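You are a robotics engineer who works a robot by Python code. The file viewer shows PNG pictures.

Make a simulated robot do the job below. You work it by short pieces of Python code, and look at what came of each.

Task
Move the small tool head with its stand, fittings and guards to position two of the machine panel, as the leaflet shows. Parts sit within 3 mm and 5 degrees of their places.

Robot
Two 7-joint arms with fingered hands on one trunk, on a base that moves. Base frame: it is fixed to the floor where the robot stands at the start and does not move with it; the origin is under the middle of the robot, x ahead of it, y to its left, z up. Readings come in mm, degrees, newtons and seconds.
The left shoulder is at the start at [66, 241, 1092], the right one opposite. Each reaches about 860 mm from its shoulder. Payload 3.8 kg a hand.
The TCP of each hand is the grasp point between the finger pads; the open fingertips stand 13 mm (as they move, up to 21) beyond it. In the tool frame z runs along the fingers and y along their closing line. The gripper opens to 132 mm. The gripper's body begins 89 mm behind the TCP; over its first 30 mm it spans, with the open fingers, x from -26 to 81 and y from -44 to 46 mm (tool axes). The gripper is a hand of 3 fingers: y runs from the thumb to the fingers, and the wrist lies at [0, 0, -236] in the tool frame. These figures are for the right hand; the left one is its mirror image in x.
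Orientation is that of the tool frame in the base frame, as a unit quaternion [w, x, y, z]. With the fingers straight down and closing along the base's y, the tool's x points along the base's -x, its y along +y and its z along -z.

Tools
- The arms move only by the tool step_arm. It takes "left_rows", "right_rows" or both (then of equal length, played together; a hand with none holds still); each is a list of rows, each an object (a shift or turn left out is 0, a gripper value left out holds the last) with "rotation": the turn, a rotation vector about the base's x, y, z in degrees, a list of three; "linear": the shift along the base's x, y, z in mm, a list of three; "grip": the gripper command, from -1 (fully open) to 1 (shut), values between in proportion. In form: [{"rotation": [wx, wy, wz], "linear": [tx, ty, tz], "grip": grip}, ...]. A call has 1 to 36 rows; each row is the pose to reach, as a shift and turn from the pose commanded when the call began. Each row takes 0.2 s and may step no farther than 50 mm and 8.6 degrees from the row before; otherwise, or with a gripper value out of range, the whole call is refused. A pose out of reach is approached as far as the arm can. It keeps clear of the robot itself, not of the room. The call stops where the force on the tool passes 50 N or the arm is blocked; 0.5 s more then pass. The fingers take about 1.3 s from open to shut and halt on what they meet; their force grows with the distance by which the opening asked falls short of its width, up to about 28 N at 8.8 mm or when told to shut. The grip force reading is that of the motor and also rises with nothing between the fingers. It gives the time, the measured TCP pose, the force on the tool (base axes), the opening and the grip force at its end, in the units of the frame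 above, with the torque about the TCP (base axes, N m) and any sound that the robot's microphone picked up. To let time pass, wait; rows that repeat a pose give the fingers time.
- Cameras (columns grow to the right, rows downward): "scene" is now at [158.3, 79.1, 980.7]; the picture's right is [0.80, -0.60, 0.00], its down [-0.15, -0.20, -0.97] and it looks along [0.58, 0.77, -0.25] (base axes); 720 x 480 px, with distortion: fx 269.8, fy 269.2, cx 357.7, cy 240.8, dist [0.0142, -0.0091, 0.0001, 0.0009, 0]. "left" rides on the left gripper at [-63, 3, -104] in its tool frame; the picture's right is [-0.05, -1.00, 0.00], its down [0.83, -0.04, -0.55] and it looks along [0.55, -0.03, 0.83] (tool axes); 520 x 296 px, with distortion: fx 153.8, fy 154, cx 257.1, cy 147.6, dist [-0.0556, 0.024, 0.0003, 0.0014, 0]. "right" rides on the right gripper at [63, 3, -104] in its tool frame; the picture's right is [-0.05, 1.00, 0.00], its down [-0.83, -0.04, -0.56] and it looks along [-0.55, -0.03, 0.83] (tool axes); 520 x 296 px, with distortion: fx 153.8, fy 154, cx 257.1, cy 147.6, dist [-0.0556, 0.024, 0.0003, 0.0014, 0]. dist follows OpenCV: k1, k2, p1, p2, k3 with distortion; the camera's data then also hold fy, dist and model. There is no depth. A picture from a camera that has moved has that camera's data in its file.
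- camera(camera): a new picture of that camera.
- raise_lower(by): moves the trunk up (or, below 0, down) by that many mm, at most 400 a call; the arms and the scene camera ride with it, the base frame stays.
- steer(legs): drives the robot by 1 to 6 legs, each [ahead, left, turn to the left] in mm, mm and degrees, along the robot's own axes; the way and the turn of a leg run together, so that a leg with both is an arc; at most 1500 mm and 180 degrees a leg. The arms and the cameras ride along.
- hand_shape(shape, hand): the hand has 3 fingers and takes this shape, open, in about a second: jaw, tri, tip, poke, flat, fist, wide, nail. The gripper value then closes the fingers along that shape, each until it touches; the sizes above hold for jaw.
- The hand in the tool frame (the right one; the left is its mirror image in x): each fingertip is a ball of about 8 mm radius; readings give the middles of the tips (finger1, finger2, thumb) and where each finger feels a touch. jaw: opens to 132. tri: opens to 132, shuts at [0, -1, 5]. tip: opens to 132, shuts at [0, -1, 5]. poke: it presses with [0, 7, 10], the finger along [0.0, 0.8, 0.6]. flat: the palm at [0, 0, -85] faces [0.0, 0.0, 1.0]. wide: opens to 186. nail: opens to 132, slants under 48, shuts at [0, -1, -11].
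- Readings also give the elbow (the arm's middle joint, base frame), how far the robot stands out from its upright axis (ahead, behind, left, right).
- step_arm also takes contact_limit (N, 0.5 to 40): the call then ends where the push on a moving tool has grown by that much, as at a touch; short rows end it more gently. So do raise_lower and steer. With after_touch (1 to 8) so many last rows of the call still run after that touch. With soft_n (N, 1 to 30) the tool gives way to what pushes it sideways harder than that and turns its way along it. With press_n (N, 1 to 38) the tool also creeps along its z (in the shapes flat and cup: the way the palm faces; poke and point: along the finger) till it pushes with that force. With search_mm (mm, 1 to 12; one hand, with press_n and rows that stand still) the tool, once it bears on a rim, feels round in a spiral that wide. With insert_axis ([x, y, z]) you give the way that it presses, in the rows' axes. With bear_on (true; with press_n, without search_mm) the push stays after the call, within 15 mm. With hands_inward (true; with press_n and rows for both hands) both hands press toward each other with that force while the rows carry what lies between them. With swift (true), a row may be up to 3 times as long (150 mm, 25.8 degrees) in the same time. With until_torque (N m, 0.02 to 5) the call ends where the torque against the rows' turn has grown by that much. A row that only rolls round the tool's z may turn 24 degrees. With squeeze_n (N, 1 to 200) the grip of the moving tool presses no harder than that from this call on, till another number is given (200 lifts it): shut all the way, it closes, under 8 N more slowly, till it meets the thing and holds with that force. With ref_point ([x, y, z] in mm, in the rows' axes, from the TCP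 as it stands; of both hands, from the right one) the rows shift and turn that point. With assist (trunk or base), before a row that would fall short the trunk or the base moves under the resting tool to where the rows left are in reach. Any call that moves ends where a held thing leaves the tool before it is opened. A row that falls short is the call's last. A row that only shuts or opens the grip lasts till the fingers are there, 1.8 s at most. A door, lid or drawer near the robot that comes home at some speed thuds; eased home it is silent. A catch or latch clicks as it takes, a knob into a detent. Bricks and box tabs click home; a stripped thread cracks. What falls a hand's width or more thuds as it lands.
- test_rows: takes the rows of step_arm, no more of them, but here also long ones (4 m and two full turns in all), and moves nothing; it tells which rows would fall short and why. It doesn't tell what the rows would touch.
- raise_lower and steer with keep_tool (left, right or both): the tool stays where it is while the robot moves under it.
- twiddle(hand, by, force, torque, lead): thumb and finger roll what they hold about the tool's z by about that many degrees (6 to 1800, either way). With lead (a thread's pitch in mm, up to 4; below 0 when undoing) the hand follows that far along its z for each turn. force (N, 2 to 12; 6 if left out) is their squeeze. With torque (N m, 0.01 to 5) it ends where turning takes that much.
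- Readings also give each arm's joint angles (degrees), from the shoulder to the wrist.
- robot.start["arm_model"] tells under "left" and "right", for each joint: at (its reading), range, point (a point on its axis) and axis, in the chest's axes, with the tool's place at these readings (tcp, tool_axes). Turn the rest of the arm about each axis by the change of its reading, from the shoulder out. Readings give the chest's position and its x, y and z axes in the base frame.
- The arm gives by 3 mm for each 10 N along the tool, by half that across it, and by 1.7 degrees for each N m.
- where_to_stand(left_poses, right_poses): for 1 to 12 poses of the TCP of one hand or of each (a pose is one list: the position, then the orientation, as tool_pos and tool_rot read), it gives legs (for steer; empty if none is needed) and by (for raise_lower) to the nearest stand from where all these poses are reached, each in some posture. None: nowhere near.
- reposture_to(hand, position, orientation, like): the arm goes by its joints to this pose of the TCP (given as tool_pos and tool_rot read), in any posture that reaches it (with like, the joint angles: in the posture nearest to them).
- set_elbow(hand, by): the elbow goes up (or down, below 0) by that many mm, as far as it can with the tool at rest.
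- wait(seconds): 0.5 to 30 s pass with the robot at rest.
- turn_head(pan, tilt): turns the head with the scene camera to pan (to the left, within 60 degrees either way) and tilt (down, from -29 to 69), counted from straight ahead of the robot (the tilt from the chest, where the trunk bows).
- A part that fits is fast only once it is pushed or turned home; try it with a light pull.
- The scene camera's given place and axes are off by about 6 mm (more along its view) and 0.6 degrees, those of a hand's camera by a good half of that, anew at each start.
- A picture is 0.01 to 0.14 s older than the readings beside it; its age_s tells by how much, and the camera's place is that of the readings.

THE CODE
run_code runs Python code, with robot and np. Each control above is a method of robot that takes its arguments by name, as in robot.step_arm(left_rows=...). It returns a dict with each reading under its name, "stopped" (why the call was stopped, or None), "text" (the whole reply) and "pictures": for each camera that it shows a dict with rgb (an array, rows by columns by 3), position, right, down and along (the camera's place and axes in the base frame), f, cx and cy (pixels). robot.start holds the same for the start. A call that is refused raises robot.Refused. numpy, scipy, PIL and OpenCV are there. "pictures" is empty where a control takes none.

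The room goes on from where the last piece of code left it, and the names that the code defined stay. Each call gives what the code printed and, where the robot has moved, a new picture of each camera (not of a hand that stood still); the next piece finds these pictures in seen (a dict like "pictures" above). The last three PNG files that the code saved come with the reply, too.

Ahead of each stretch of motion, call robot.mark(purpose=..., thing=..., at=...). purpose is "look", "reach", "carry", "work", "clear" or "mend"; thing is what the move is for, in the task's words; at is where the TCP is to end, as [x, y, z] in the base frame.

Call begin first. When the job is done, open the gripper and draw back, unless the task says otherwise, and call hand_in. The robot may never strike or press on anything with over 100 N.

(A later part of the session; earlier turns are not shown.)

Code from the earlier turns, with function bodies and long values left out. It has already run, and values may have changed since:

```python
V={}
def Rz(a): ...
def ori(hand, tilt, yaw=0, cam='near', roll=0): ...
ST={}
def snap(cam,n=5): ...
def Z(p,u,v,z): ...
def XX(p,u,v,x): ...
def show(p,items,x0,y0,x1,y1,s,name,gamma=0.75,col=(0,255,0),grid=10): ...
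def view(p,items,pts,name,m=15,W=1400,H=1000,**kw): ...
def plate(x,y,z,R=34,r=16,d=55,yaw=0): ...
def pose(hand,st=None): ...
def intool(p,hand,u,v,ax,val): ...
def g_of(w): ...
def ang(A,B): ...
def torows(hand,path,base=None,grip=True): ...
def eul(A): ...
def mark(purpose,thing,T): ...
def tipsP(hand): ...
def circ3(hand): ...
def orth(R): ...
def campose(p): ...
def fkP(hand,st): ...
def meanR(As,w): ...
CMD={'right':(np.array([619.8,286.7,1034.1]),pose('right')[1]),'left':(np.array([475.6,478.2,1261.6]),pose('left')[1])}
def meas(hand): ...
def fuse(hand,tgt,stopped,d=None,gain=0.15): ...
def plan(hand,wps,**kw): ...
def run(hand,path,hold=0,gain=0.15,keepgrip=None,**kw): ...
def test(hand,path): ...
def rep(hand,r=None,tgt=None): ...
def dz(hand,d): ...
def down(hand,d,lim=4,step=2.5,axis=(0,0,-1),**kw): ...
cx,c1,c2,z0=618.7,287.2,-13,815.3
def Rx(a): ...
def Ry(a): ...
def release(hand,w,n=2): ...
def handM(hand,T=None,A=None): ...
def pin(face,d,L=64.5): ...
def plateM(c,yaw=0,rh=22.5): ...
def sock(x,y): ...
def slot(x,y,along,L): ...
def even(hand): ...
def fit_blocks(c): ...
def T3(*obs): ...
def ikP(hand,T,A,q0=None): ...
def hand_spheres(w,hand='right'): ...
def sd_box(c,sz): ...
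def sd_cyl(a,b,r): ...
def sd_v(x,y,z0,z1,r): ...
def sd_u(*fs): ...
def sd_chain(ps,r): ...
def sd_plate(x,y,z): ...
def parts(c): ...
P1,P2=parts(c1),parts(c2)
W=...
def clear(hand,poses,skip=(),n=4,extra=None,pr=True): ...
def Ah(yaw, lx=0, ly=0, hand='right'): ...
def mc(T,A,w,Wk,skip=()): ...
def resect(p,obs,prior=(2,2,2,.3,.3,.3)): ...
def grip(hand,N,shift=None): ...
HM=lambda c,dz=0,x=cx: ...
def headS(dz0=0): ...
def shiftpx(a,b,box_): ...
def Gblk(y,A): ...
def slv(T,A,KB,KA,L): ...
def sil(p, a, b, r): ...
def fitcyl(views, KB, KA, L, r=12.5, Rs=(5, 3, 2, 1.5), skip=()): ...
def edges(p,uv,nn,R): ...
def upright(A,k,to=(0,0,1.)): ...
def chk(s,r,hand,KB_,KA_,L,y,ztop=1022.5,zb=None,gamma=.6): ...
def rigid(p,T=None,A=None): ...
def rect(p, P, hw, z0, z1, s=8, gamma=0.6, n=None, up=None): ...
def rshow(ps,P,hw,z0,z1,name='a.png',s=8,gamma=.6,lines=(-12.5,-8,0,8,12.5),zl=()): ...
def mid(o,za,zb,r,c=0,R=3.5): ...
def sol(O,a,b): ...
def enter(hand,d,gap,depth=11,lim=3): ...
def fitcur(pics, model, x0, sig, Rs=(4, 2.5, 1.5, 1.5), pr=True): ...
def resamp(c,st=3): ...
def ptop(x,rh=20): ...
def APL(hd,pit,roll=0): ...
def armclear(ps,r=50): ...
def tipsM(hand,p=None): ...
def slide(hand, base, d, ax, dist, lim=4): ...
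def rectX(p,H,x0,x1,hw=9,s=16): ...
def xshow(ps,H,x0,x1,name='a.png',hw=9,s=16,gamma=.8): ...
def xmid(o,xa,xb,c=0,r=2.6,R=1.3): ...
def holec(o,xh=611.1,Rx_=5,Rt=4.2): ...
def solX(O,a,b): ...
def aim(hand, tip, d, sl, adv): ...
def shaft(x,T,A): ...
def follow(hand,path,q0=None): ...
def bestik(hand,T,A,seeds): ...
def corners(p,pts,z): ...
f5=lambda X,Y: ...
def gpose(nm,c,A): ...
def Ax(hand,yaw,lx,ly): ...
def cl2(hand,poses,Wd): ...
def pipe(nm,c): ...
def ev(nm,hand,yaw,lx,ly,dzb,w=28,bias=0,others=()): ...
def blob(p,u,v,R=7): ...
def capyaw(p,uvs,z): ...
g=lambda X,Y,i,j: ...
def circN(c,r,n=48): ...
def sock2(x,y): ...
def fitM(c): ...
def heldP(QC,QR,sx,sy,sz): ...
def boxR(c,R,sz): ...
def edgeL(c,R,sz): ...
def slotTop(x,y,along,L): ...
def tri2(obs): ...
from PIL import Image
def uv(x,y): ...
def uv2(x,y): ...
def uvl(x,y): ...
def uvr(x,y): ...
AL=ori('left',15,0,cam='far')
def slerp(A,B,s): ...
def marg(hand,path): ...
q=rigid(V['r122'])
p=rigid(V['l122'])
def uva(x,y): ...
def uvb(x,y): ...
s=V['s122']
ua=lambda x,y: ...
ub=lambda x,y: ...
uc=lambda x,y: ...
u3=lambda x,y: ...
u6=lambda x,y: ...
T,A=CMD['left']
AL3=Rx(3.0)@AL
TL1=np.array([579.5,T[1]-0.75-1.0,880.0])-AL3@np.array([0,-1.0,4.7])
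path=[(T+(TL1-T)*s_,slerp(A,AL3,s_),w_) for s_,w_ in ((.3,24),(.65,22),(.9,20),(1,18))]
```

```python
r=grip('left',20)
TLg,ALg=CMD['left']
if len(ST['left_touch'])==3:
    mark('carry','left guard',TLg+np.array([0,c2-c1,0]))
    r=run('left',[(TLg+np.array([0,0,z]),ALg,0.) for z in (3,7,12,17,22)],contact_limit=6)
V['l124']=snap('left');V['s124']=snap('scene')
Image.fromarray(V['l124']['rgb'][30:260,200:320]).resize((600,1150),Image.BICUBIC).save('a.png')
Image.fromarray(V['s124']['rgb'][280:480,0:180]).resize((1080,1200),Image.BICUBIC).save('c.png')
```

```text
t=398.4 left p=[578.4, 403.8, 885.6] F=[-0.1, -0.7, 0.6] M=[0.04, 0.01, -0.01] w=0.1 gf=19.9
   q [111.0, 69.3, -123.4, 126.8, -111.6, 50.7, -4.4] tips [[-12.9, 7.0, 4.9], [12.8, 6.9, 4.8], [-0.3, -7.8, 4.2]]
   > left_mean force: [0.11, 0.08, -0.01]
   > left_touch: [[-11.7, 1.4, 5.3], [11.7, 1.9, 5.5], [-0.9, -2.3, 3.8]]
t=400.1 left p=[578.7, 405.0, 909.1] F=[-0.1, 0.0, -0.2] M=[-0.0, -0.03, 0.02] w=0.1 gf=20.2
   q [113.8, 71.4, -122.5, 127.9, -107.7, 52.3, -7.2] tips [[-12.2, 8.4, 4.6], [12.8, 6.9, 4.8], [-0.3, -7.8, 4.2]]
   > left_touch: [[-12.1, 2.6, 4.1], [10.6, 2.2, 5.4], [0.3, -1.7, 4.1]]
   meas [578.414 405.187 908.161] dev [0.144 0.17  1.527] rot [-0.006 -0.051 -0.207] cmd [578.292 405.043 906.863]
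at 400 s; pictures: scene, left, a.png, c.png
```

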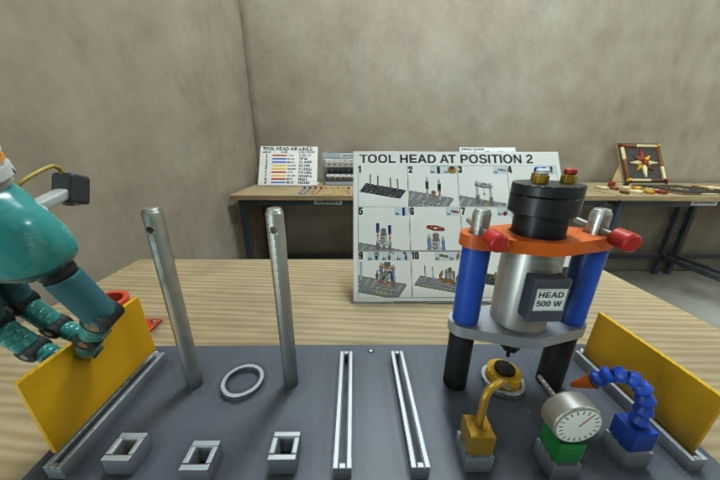

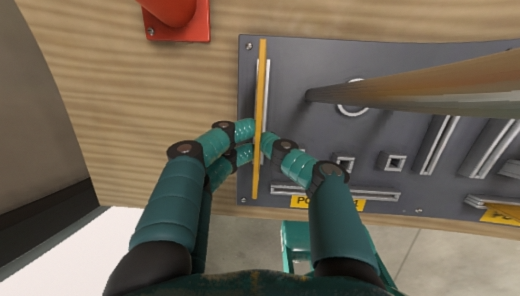

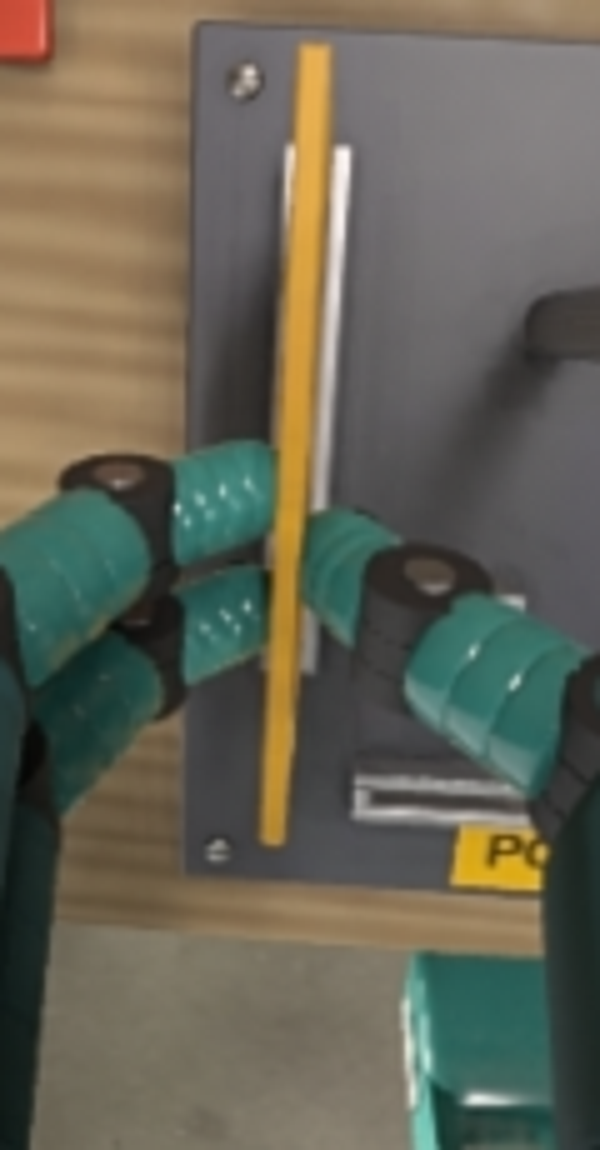

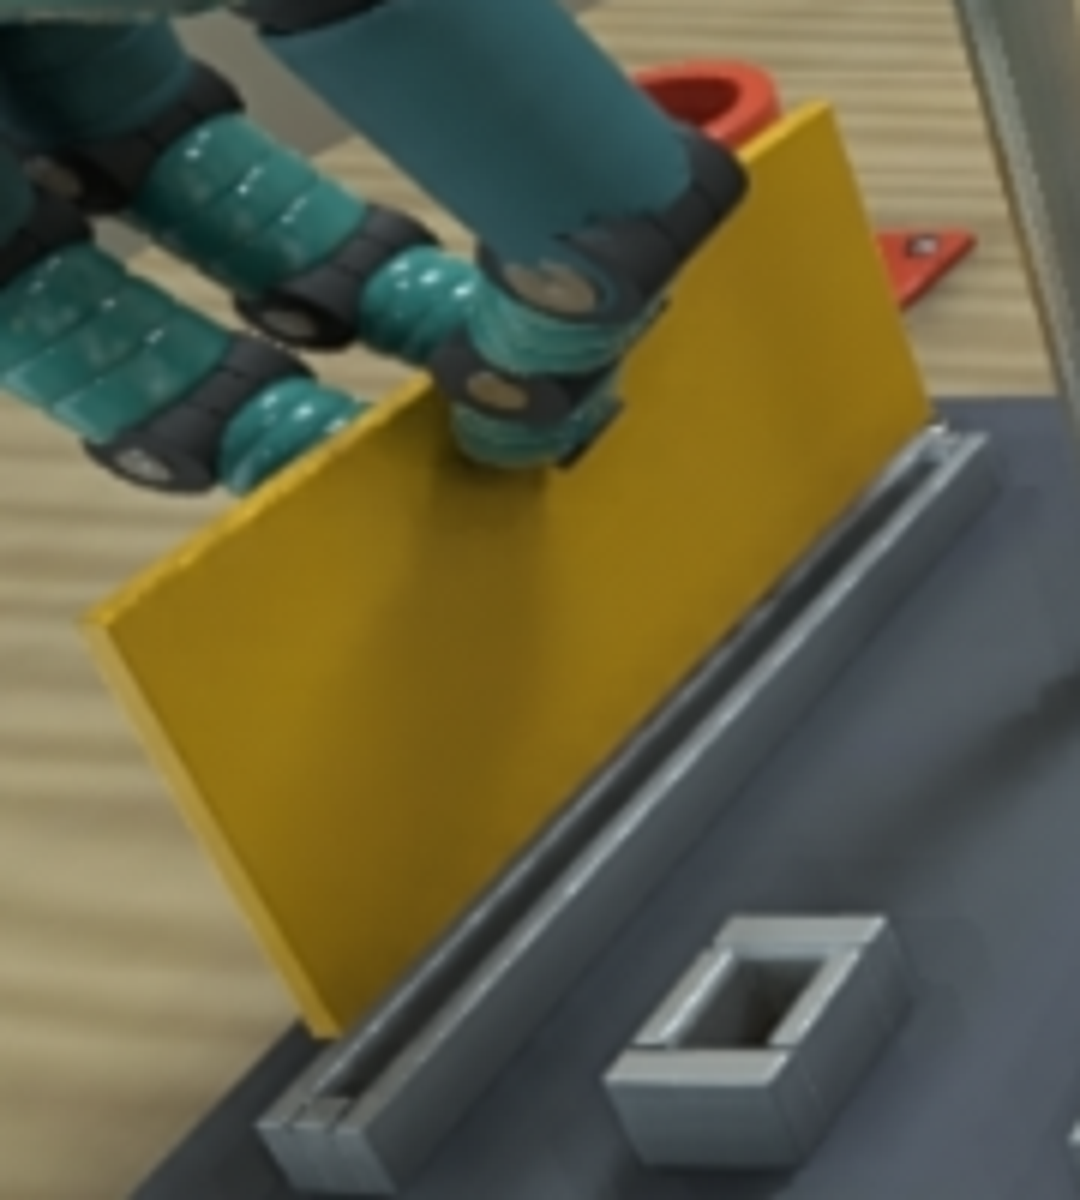

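```python
p=rigid(V['l124']);s=V['s124']
u5=lambda x,y:(200+(x+.5)/5-.5,30+(y+.5)/5-.5)
ft=tri2([(p,*u5(315,44)),(s,*u6(820,102))])[0];nt=tri2([(p,*u5(272,845)),(s,*u6(92,622))])[0]
print('far top',ft,'near top',nt)
print('near: top',XX(s,*u6(92,622),529.4),'bottom',XX(s,*u6(327,1037),529.4),' far: top',XX(s,*u6(830,103),649.4),'bottom',XX(s,*u6(933,412),649.4))
print('hand cam near bottom -Y edge',XX(p,*u5(296,752),529.4),'slot',Z(p,*u5(285,146),829),Z(p,*u5(352,147),829),Z(p,*u5(262,672),829),Z(p,*u5(317,673),829))
T,A=CMD['left']
GCL=A.T@(np.array([588.8,405,877.])-T);GRL=A.T
exL=heldP(GCL,GRL,120,4,72)
W.pop('guardL',None)
THL=T+np.array([0.4,c2-c1,-4.5])
Yw=lambda d:Rz(np.radians(d))@A
wps=[(T+[-22,4,14],Yw(6),0,20),(np.array([503,345,926.]),Yw(38),0,45),(np.array([503,180,926.]),Yw(38),0,45),(THL+[-28,10,16],Yw(5),0,20),(THL,A,0,0)]
path=plan('left',wps,w0=0);print(len(path))
clear('left',[(t,a,4) for t,a,w in path],n=8,extra=exL,skip=('panel','table'))
f=marg('left',path);test('left',path)
```

```text
far top [648.785 405.887 913.045] near top [528.423 405.463 913.179]
near: top [529.4   406.571 912.176] bottom [529.4   405.979 837.625]  far: top [649.4   404.96  912.285] bottom [649.4   403.32  839.764]
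hand cam near bottom -Y edge [529.4   402.221 882.995] slot [654.826 413.014 829.   ] [655.306 397.606 829.   ] [522.716 412.691 829.   ] [523.452 397.268 829.   ]
19
  clear: slots2 7.0 (held), pinL 9.8 (body), slots1 15.2 (held), sock1 24.1 (held), blueL 27.4 (thumb1), orange 28.0 (body), post2L 31.9 (thumb1), grey 32.3 (thumb1)
margins [14, 12, 10, 9, 8, 8, 9, 10, 13, 18, 24, 29, 31, 33, 35, 37, 40, 40, 40]
q end [ 117.   20. -107.   99.  -90.   60.   12.]
19 rows: every row is in reach
at 400 s; pictures: scene
```

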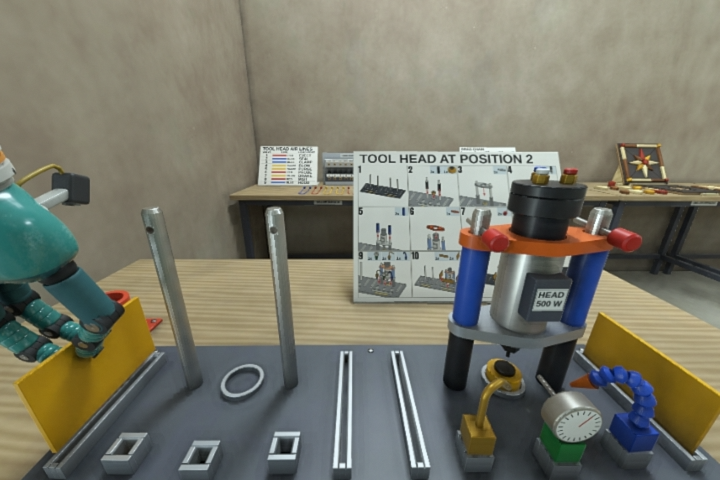

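```python
THL=T+np.array([0.4,c2-c1+0.8,-3.5])
wps=[(T+[-22,4,14],Yw(6),0,20),(np.array([505,345,926.]),Yw(36),0,45),(np.array([505,180,926.]),Yw(36),0,45),(THL+[-28,10,16],Yw(5),0,20),(THL,A,0,0)]
path=plan('left',wps,w0=0)
clear('left',[(t,a,4) for t,a,w in path],n=10,extra=exL,skip=('panel','table'))
mark('carry','left guard',THL-np.array([0,0,18.5]))
r=run('left',path,hold=1)
V['l125']=snap('left');V['s125']=snap('scene')
Image.fromarray(V['l125']['rgb'][30:260,200:320]).resize((600,1150),Image.BICUBIC).save('a.png')
Image.fromarray(V['s125']['rgb'][280:480,370:490]).resize((720,1200),Image.BICUBIC).save('c.png')
```

```text
clear: slots2 8.0 (held), pinL 10.5 (body), slots1 15.3 (held), sock1 24.3 (held), blueL 27.6 (thumb1), orange 28.5 (body), post2L 32.1 (thumb1), grey 33.1 (thumb1), brass 33.9 (thumb1), post1L 36.9 (thumb1)
t=404.0 left p=[577.9, 105.6, 902.8] F=[-0.0, 0.4, 0.1] M=[0.03, -0.0, 0.01] w=0.1 gf=20.2
   q [113.9, 21.7, -103.0, 99.8, -93.6, 64.6, 12.5] tips [[-12.2, 8.4, 4.6], [12.8, 6.9, 4.8], [-0.3, -7.8, 4.2]]
   > left_touch: [[-11.6, 2.3, 4.2], [11.6, 2.1, 5.2], [-0.3, -1.8, 3.6]]
   meas [578.533 105.907 902.076] dev [-0.158  0.264 -1.287] rot [ 0.28  -0.169  0.105] cmd [578.668 105.682 903.17 ]
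at 404 s; pictures: scene, left, a.png, c.png
```

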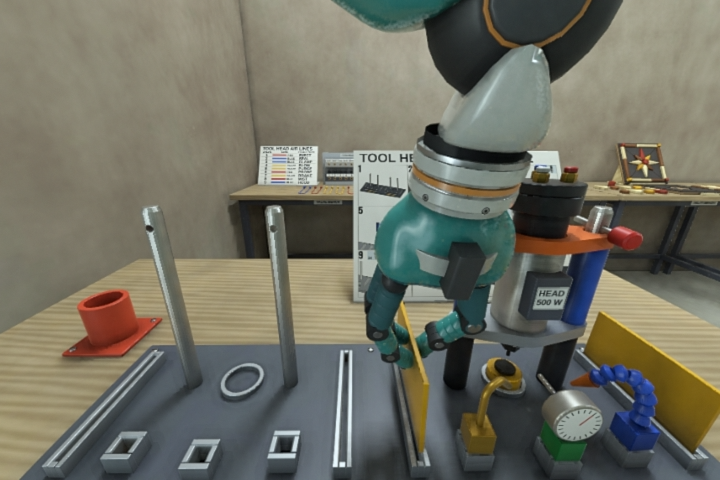

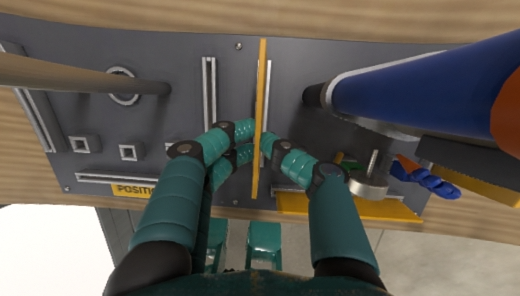

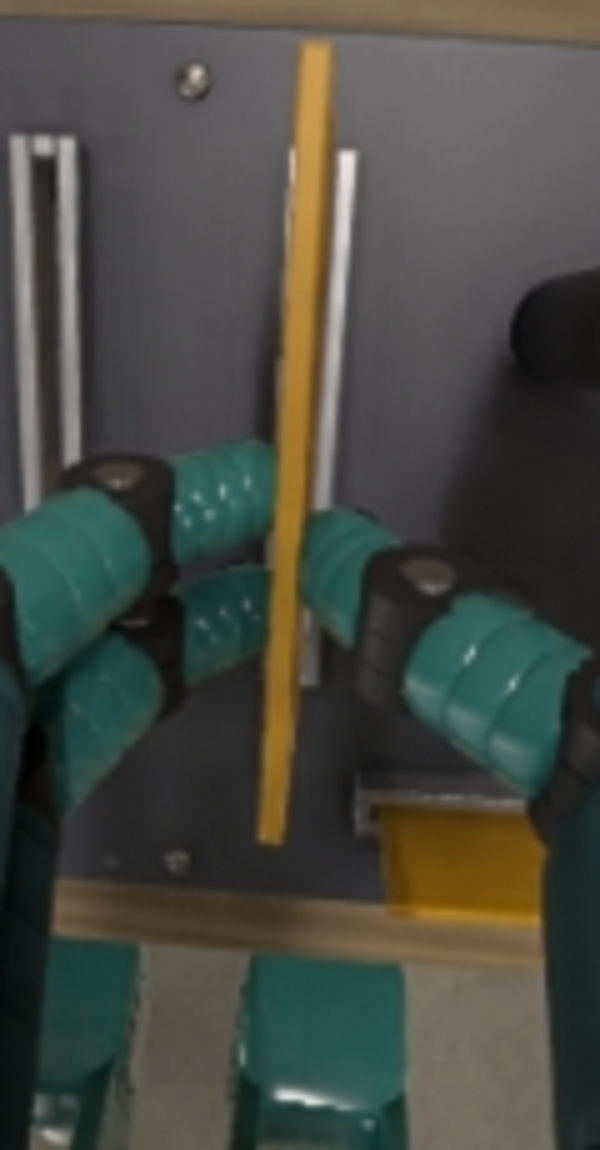

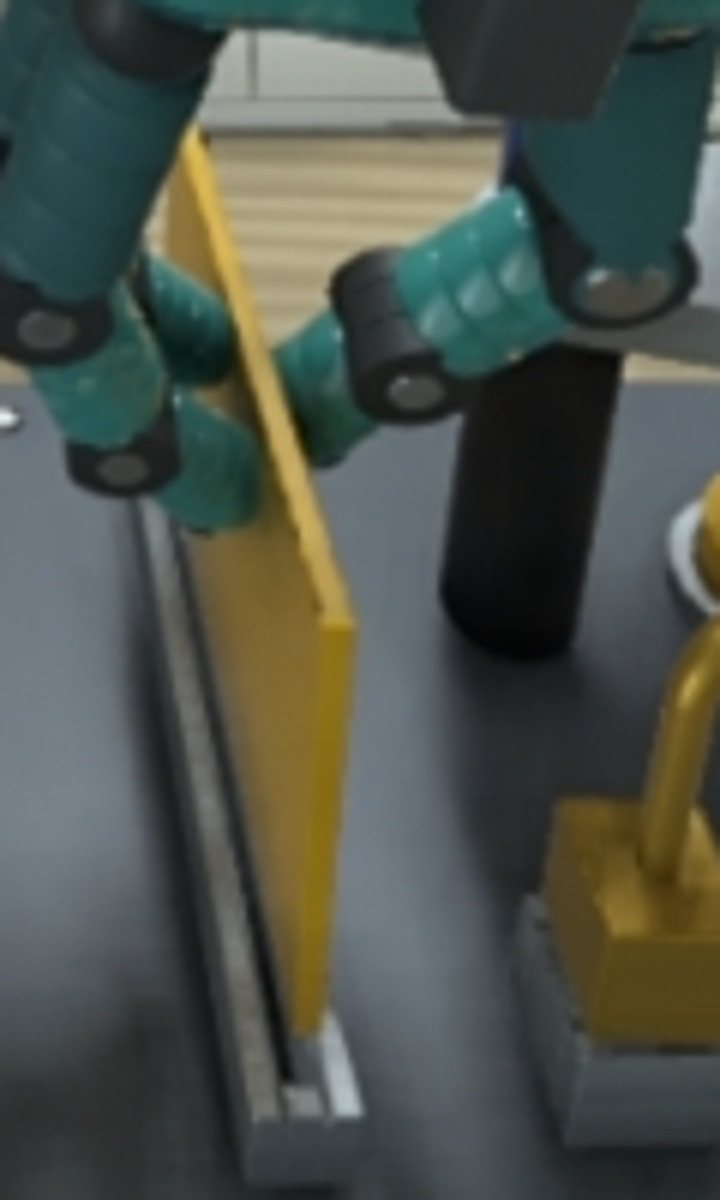

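```python
p=rigid(V['l125']);s=V['s125']
u7=lambda x,y:(370+(x+.5)/6-.5,280+(y+.5)/6-.5)
print('slot near corners',Z(s,*u7(253,1118),829),Z(s,*u7(364,1116),829),'inner end',Z(s,*u7(300,1085),829))
nt=tri2([(p,*u5(270,845)),(s,*u7(338,624))])[0];ft=tri2([(p,*u5(317,42)),(s,*u7(192,130))])[0]
print('near top',nt,'far top',ft)
print('scene near top',XX(s,*u7(338,624),nt[0]),'near bottom',XX(s,*u7(306,1036),nt[0]), Z(s,*u7(306,1036),nt[2]-74))
print('hand: slot far',Z(p,*u5(291,149),829),Z(p,*u5(359,151),829),'near',Z(p,*u5(319,686),829))
print('hand: far top',Z(p,*u5(317,42),nt[2]),'near top',Z(p,*u5(270,845),nt[2]))
# empty-slot far end in the scene picture
s0=V['s122'];Image.fromarray(s0['rgb'][340:370,385:415]).resize((900,900),Image.BICUBIC).save('a.png')
Image.fromarray(s['rgb'][375:480,400:445]).resize((540,1260),Image.BICUBIC).save('b.png')
print('post check', XX(s,*u6(0,0),618.7) is None)
```

```text
slot near corners [523.133 112.272 829.   ] [523.252  97.19  829.   ] inner end [527.136 104.984 829.   ]
near top [528.835 106.468 909.988] far top [651.273 104.833 902.797]
scene near top [528.835 106.301 909.973] near bottom [528.835 104.34  836.226] [528.986 104.286 835.988]
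hand: slot far [653.901 112.162 829.   ] [654.187  96.79  829.   ] near [521.669  97.26  829.   ]
hand: far top [649.398 106.126 909.988] near top [528.882 106.624 909.988]
post check False
at 404 s; pictures: a.png, b.png
```

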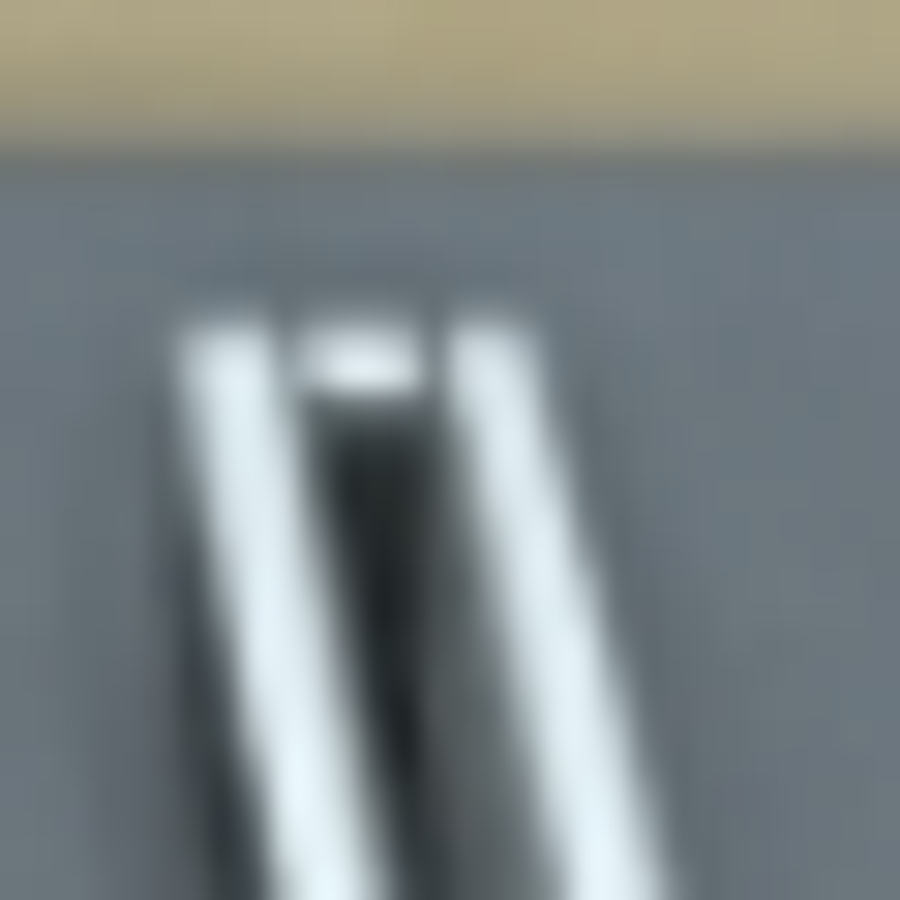

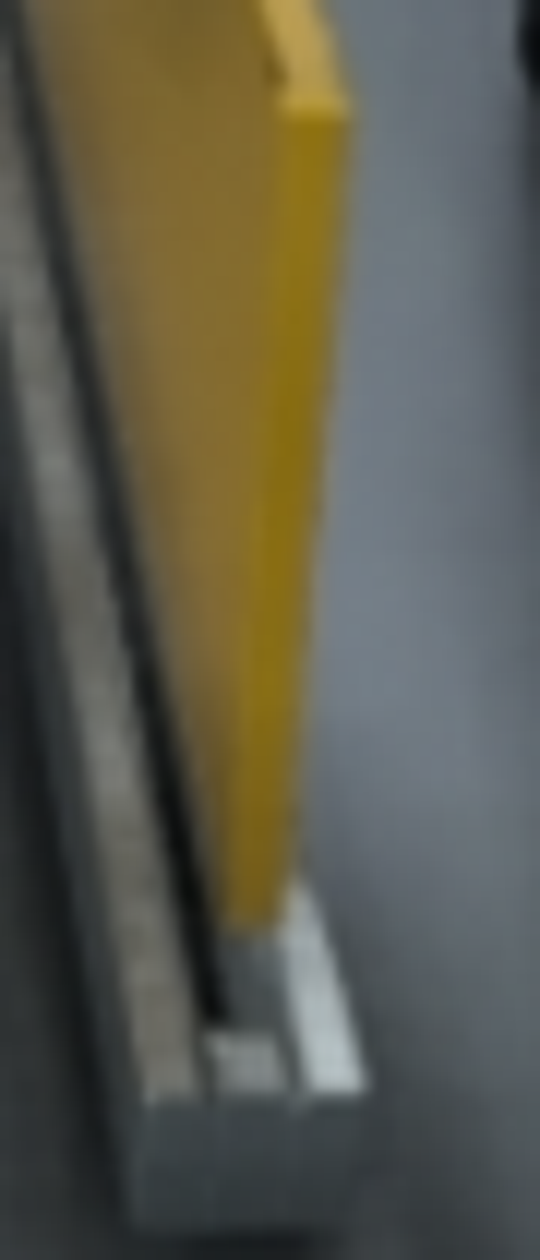

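```python
T,A=CMD['left']
Bm=np.array([589.,104.3,836.])
dR=Rx(1.25);A4=dR@A;T4=Bm+dR@(T-Bm)+np.array([-0.8,0.45,0]);print(T4)
for dz in (0,5,10,15,20): clear('left',[(T4-[0,0,dz],A4,4)],n=3)
clear('left',[(T4-[0,0,19],A4,16)],n=3)
V['r125']=snap('right')
Image.fromarray(V['r125']['rgb'][80:296,380:520]).resize((840,1296),Image.BICUBIC).save('a.png')
Image.fromarray(V['s125']['rgb'][170:330,420:580]).resize((1120,1120),Image.BICUBIC).save('b.png')
```

```text
[577.868 104.667 903.184]
  clear: pinL 8.4 (body), orange 27.7 (body), blueL 28.0 (thumb1)
  clear: pinL 8.5 (body), orange 27.4 (body), blueL 28.0 (thumb1)
  clear: pinL 9.4 (body), brass 24.7 (thumb1), orange 27.4 (body)
  clear: pinL 9.8 (body), brass 21.0 (thumb1), orange 27.4 (cam)
  clear: pinL 10.9 (body), brass 17.6 (thumb1), orange 25.7 (cam)
  clear: pinL 10.6 (body), brass 17.3 (thumb1), grey 25.4 (thumb1)
at 404 s; pictures: a.png, b.png
```

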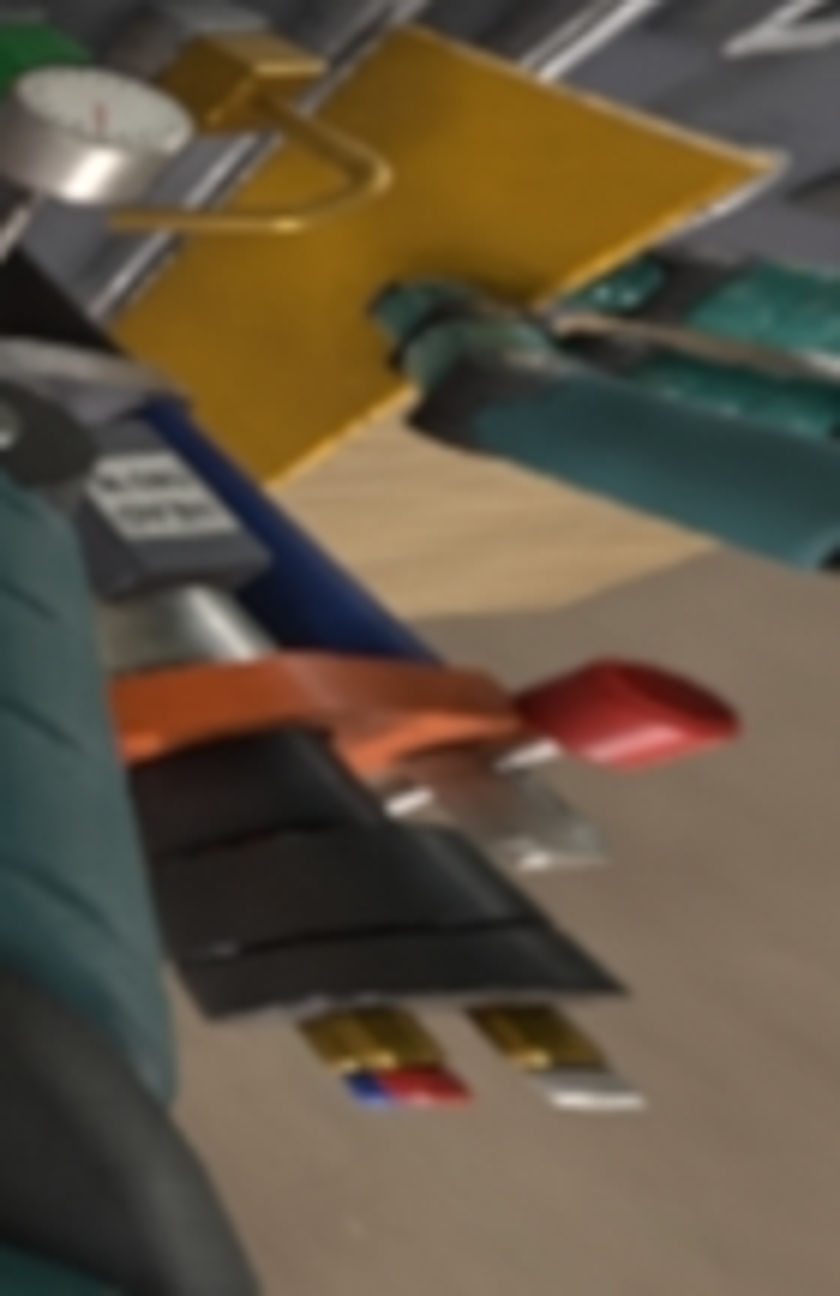

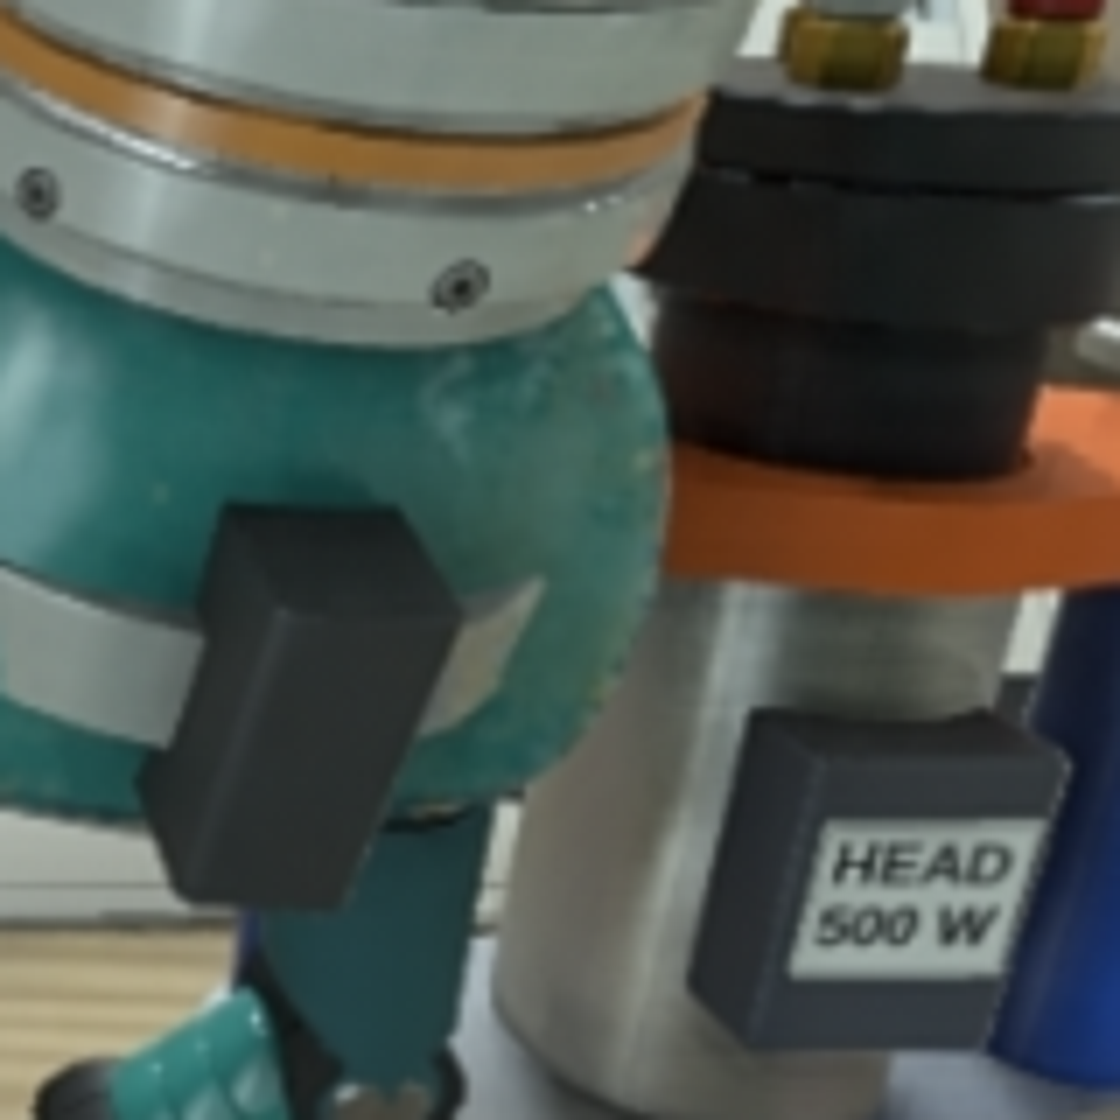

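```python
mark('carry','left guard',T4-np.array([0,0,19.5]))
path=[((T+T4)/2-[0,0,1],slerp(A,A4,.5),0.),(T4-[0,0,2.5],A4,0.)]+[(T4-np.array([0,0,2.5+2.5*i]),A4,0.) for i in range(1,10)]
r=run('left',path,contact_limit=3)
V['l126']=snap('left');V['s126']=snap('scene')
Image.fromarray(V['l126']['rgb'][30:260,200:320]).resize((600,1150),Image.BICUBIC).save('a.png')
Image.fromarray(V['s126']['rgb'][280:480,370:490]).resize((720,1200),Image.BICUBIC).save('c.png')
```

```text
t=406.7 left p=[578.4, 105.4, 884.5] F=[0.6, 0.4, 0.8] M=[0.0, 0.0, -0.05] w=0.1 gf=20.1
   q [112.5, 19.5, -104.2, 98.3, -94.9, 64.5, 13.2] tips [[-12.2, 8.4, 4.6], [12.8, 6.9, 4.8], [0.1, -7.9, 2.2]]
   STOPPED: stopped in row 11 (left hand): the force on the tool changed by as much as was asked; the commanded pose now lies on the row's line, as far along as the tool got
   > left_touch: [[-11.4, 2.4, 3.5], [11.2, 2.0, 5.7], [0.1, -1.1, 4.2]]
   > stopped in row 11 (left hand): the force on the tool changed by as much as was asked; the commanded pose now lies on the row's line, as far along as the tool got
   meas [577.787 104.726 884.606] dev [-0.081  0.059  6.421] rot [-0.152 -0.226  0.093] cmd [577.959 104.847 884.595]
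at 407 s; pictures: scene, left, a.png, c.png
```

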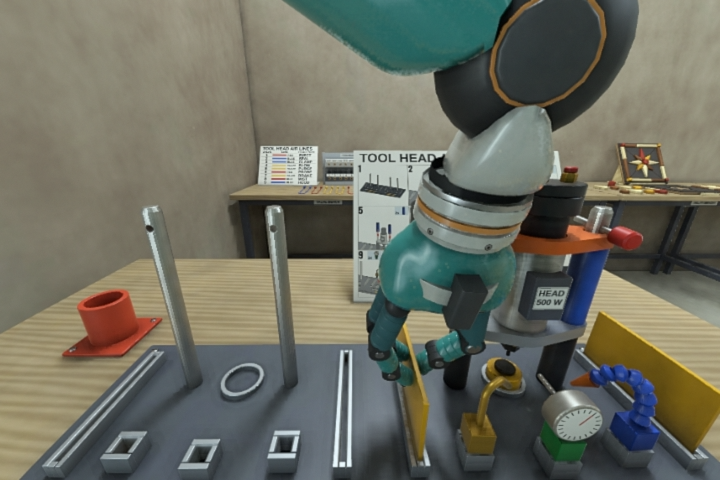

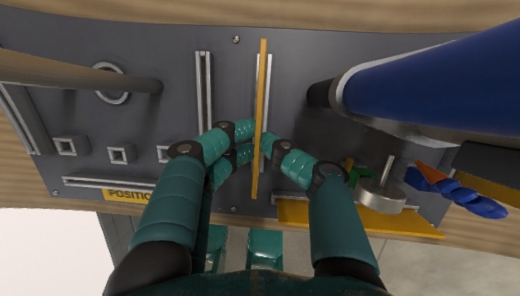

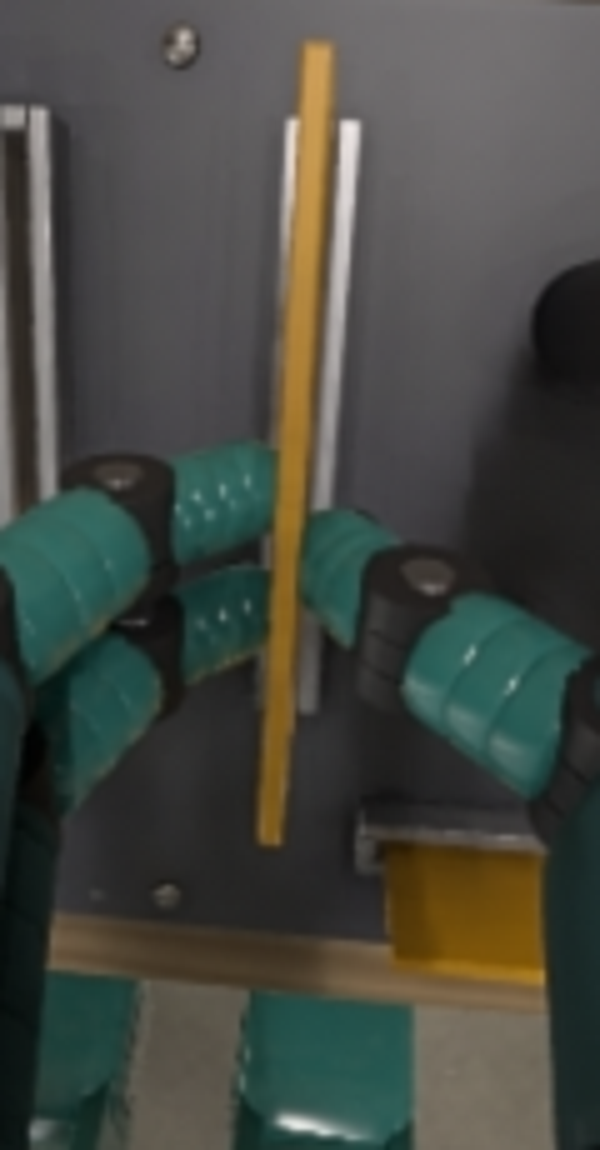

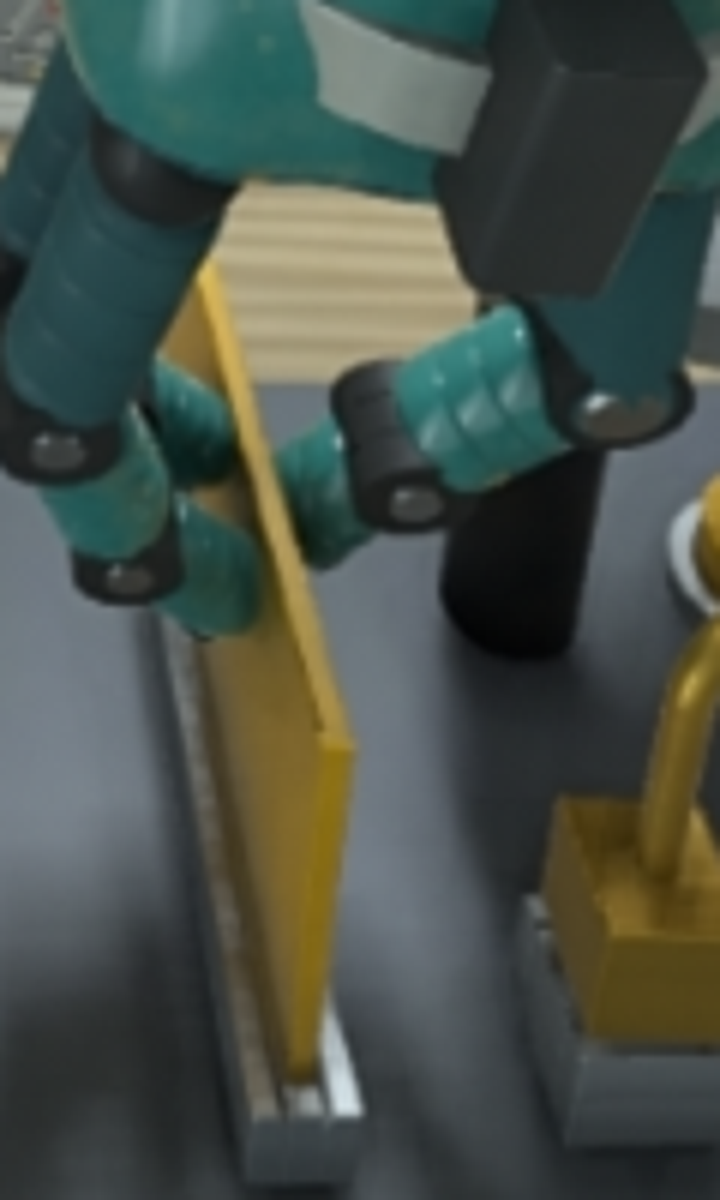

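```python
p=rigid(V['l126']);s=V['s126']
nt=tri2([(p,*u5(270,846)),(s,*u7(338,747))])[0]
print('near top',nt,'far top',Z(p,*u5(318,42),nt[2]),'slot far',Z(p,*u5(286,119),829),Z(p,*u5(361,121),829))
print('scene near top',XX(s,*u7(338,747),nt[0]),'rim',XX(s,*u7(302,1075),nt[0]))
Image.fromarray(p['rgb'][185:250,265:450]).resize((1480,520),Image.BICUBIC).save('a.png')
# candidate ways to stand the front guard up
T,A=CMD['left']
AFv=Ry(-3.5)@ori('left',0,-90)
TFg=np.array([484.2,c2+40,858.5])-AFv@np.array([0,-1,4.7])
clear('left',[(TFg,AFv,4),(TFg,AFv,18)],n=4,skip=('guardF',))
Tr,Ar=CMD['right']
for Yc in (-50,-80):
    Tn=np.array([460.6,Yc,860.7])
    pth=plan('right',[(Tn+[-14,-30,45],Ar,30,25),(Tn+[-12,0,0],Ar,20,0)],w0=60)
    clear('right',pth,n=4);marg('right',pth);test('right',pth)
```

```text
near top [527.673 105.312 891.101] far top [648.821 105.084 891.101] slot far [654.913 113.083 829.   ] [655.151  97.882 829.   ]
scene near top [527.673 104.984 891.057] rim [527.673 104.692 830.103]
  clear: brass 6.1 (thumb1), gauge 11.8 (thumb1), slots2 19.3 (nail), sock2 31.1 (nail)
  clear: guardF 13.2 (finger0), slots2 25.0 (nail), panel 28.5 (nail), table 44.3 (nail)
margins [7, 4, 0, 0, 0, 0, 0, 0, 0]
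q end [ 45.  73. -58. 144.  50. -84.  -5.]
9 rows: right hand would fall short: row 5, 6, 7 (row 5: joint 1, 4 at its end (1 is at the shoulder); short by 10.0 mm and 0.0 degrees; another posture of the arm reaches the last pose; with assist the robot looks for a place from which the rows are in reach)
  clear: guardF 13.2 (finger0), slots2 25.0 (nail), panel 28.5 (nail), table 44.3 (nail)
margins [7, 5, 1, 0, 0, 0, 0, 0, 0]
q end [ 30.  75. -41. 144.  52. -84. -16.]
9 rows: right hand would fall short: row 6 (row 6: joint 1, 4 at its end (1 is at the shoulder); short by 28.0 mm and 0.0 degrees; another posture of the arm reaches the last pose; with assist the robot looks for a place from which the rows are in reach)
at 407 s; pictures: scene, a.png
```

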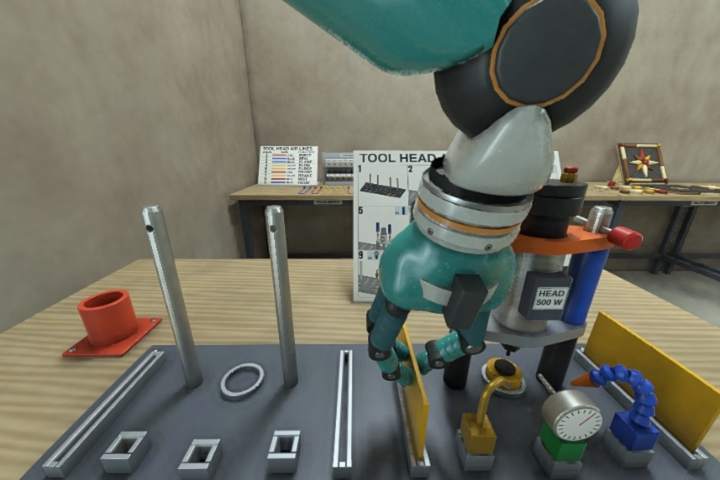

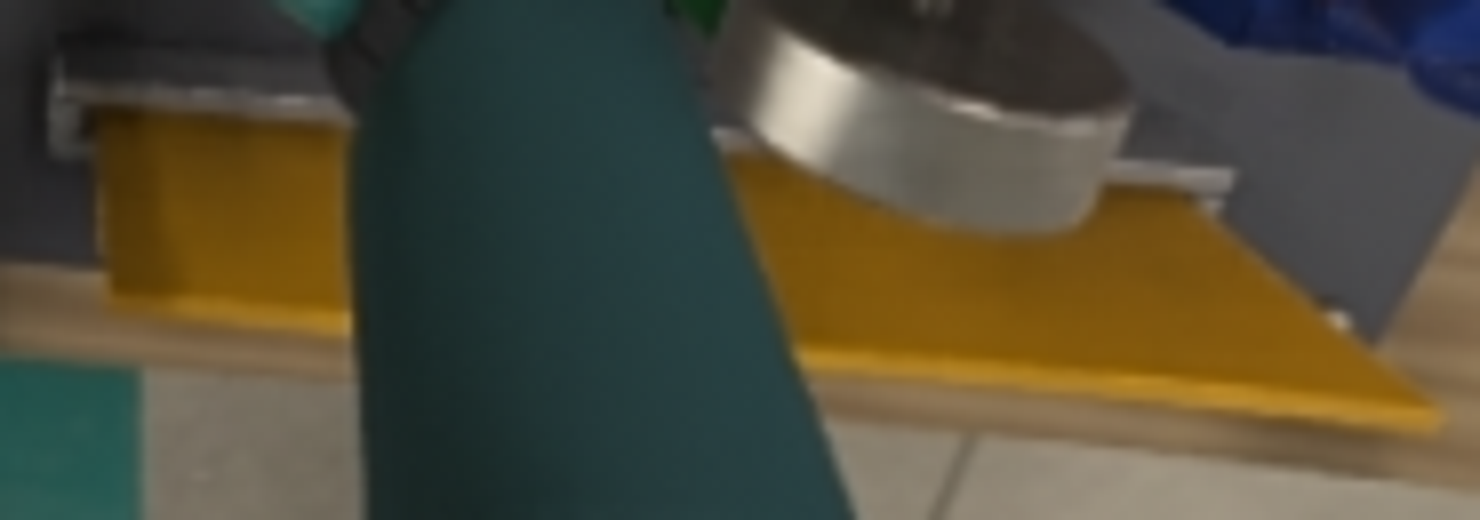

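```python
W['guardL']=P2['guardL']
T,A=CMD['left']
AFv=Ry(-1.0)@ori('left',0,-90)
TFg=np.array([484.0,c2+39.5,858.8])-AFv@np.array([0,-1,4.7]);print(TFg)
wps=[(T+[-2,2,24],A,16,10),(T+[-35,8,42],slerp(A,AFv,.12),18,25),(np.array([490,75,928.]),slerp(A,AFv,.75),22,25),(TFg+[-2,4,45],AFv,22,15),(TFg+[-2,0,20],AFv,22,0)]
path=plan('left',wps,w0=16);print(len(path))
clear('left',path,n=8)
clear('left',[(TFg+[-2,0,0],AFv,22),(TFg,AFv,6),(TFg,AFv,16)],n=4,skip=('guardF',))
f=marg('left',path);test('left',path)
for q_ in path: print(np.round(q_[0]),end=' ')
```

```text
[483.082  26.5   863.517]
19
  clear: guardL 5.3 (thumb0), pinL 10.7 (body), guardF 11.2 (thumb0), gauge 18.6 (thumb0), brass 21.0 (thumb1), grey 28.2 (thumb1), orange 28.5 (body), blueL 28.6 (thumb1)
  clear: brass 9.1 (thumb1), gauge 12.2 (thumb1), slots2 20.4 (nail), sock2 31.9 (nail)
margins [43, 44, 42, 40, 40, 40, 41, 42, 42, 42, 42, 41, 41, 39, 37, 36, 35, 34, 33]
q end [111.  10. -98.  92. -78.  64. 100.]
19 rows: every row is in reach
[577. 106. 893.] [574. 107. 907.] [566. 109. 914.] [549. 110. 922.] [539. 108. 925.] [534. 105. 926.] [527. 101. 927.] [521.  97. 927.] [514.  92. 927.] [508.  88. 927.] [502.  83. 927.] [497.  77. 926.] [492.  70. 925.] [487.  58. 920.] [484.  45. 915.] [482.  37. 910.] [481.  31. 904.] [481.  27. 890.] [481.  26. 884.]
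at 407 s; pictures: scene
```

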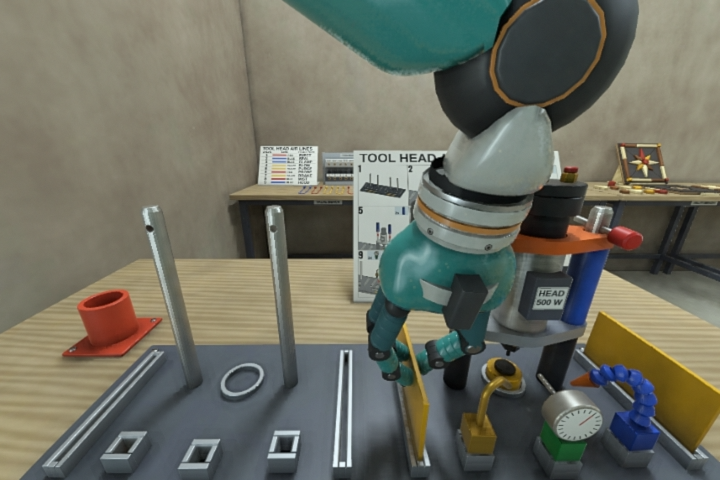

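```python
mark('clear','left guard',T+np.array([-35,8,42]))
release('left',16)
V['l127']=snap('left');V['s127']=snap('scene')
Image.fromarray(V['l127']['rgb'][30:260,200:320]).resize((600,1150),Image.BICUBIC).save('a.png')
Image.fromarray(V['s127']['rgb'][280:480,370:490]).resize((720,1200),Image.BICUBIC).save('c.png')
```

```text
t=407.8 left p=[578.6, 105.5, 884.4] F=[-0.2, 0.4, -1.0] M=[0.01, 0.03, 0.03] w=14.8 gf=0.1
   q [112.5, 19.5, -104.2, 98.3, -95.0, 64.5, 13.3] tips [[-12.2, 15.5, 5.3], [12.1, 16.2, 6.0], [0.3, -17.0, 3.8]]
   > left_mean force: [-0.35, 0.08, 0.65]
at 408 s; pictures: scene, left, a.png, c.png
```

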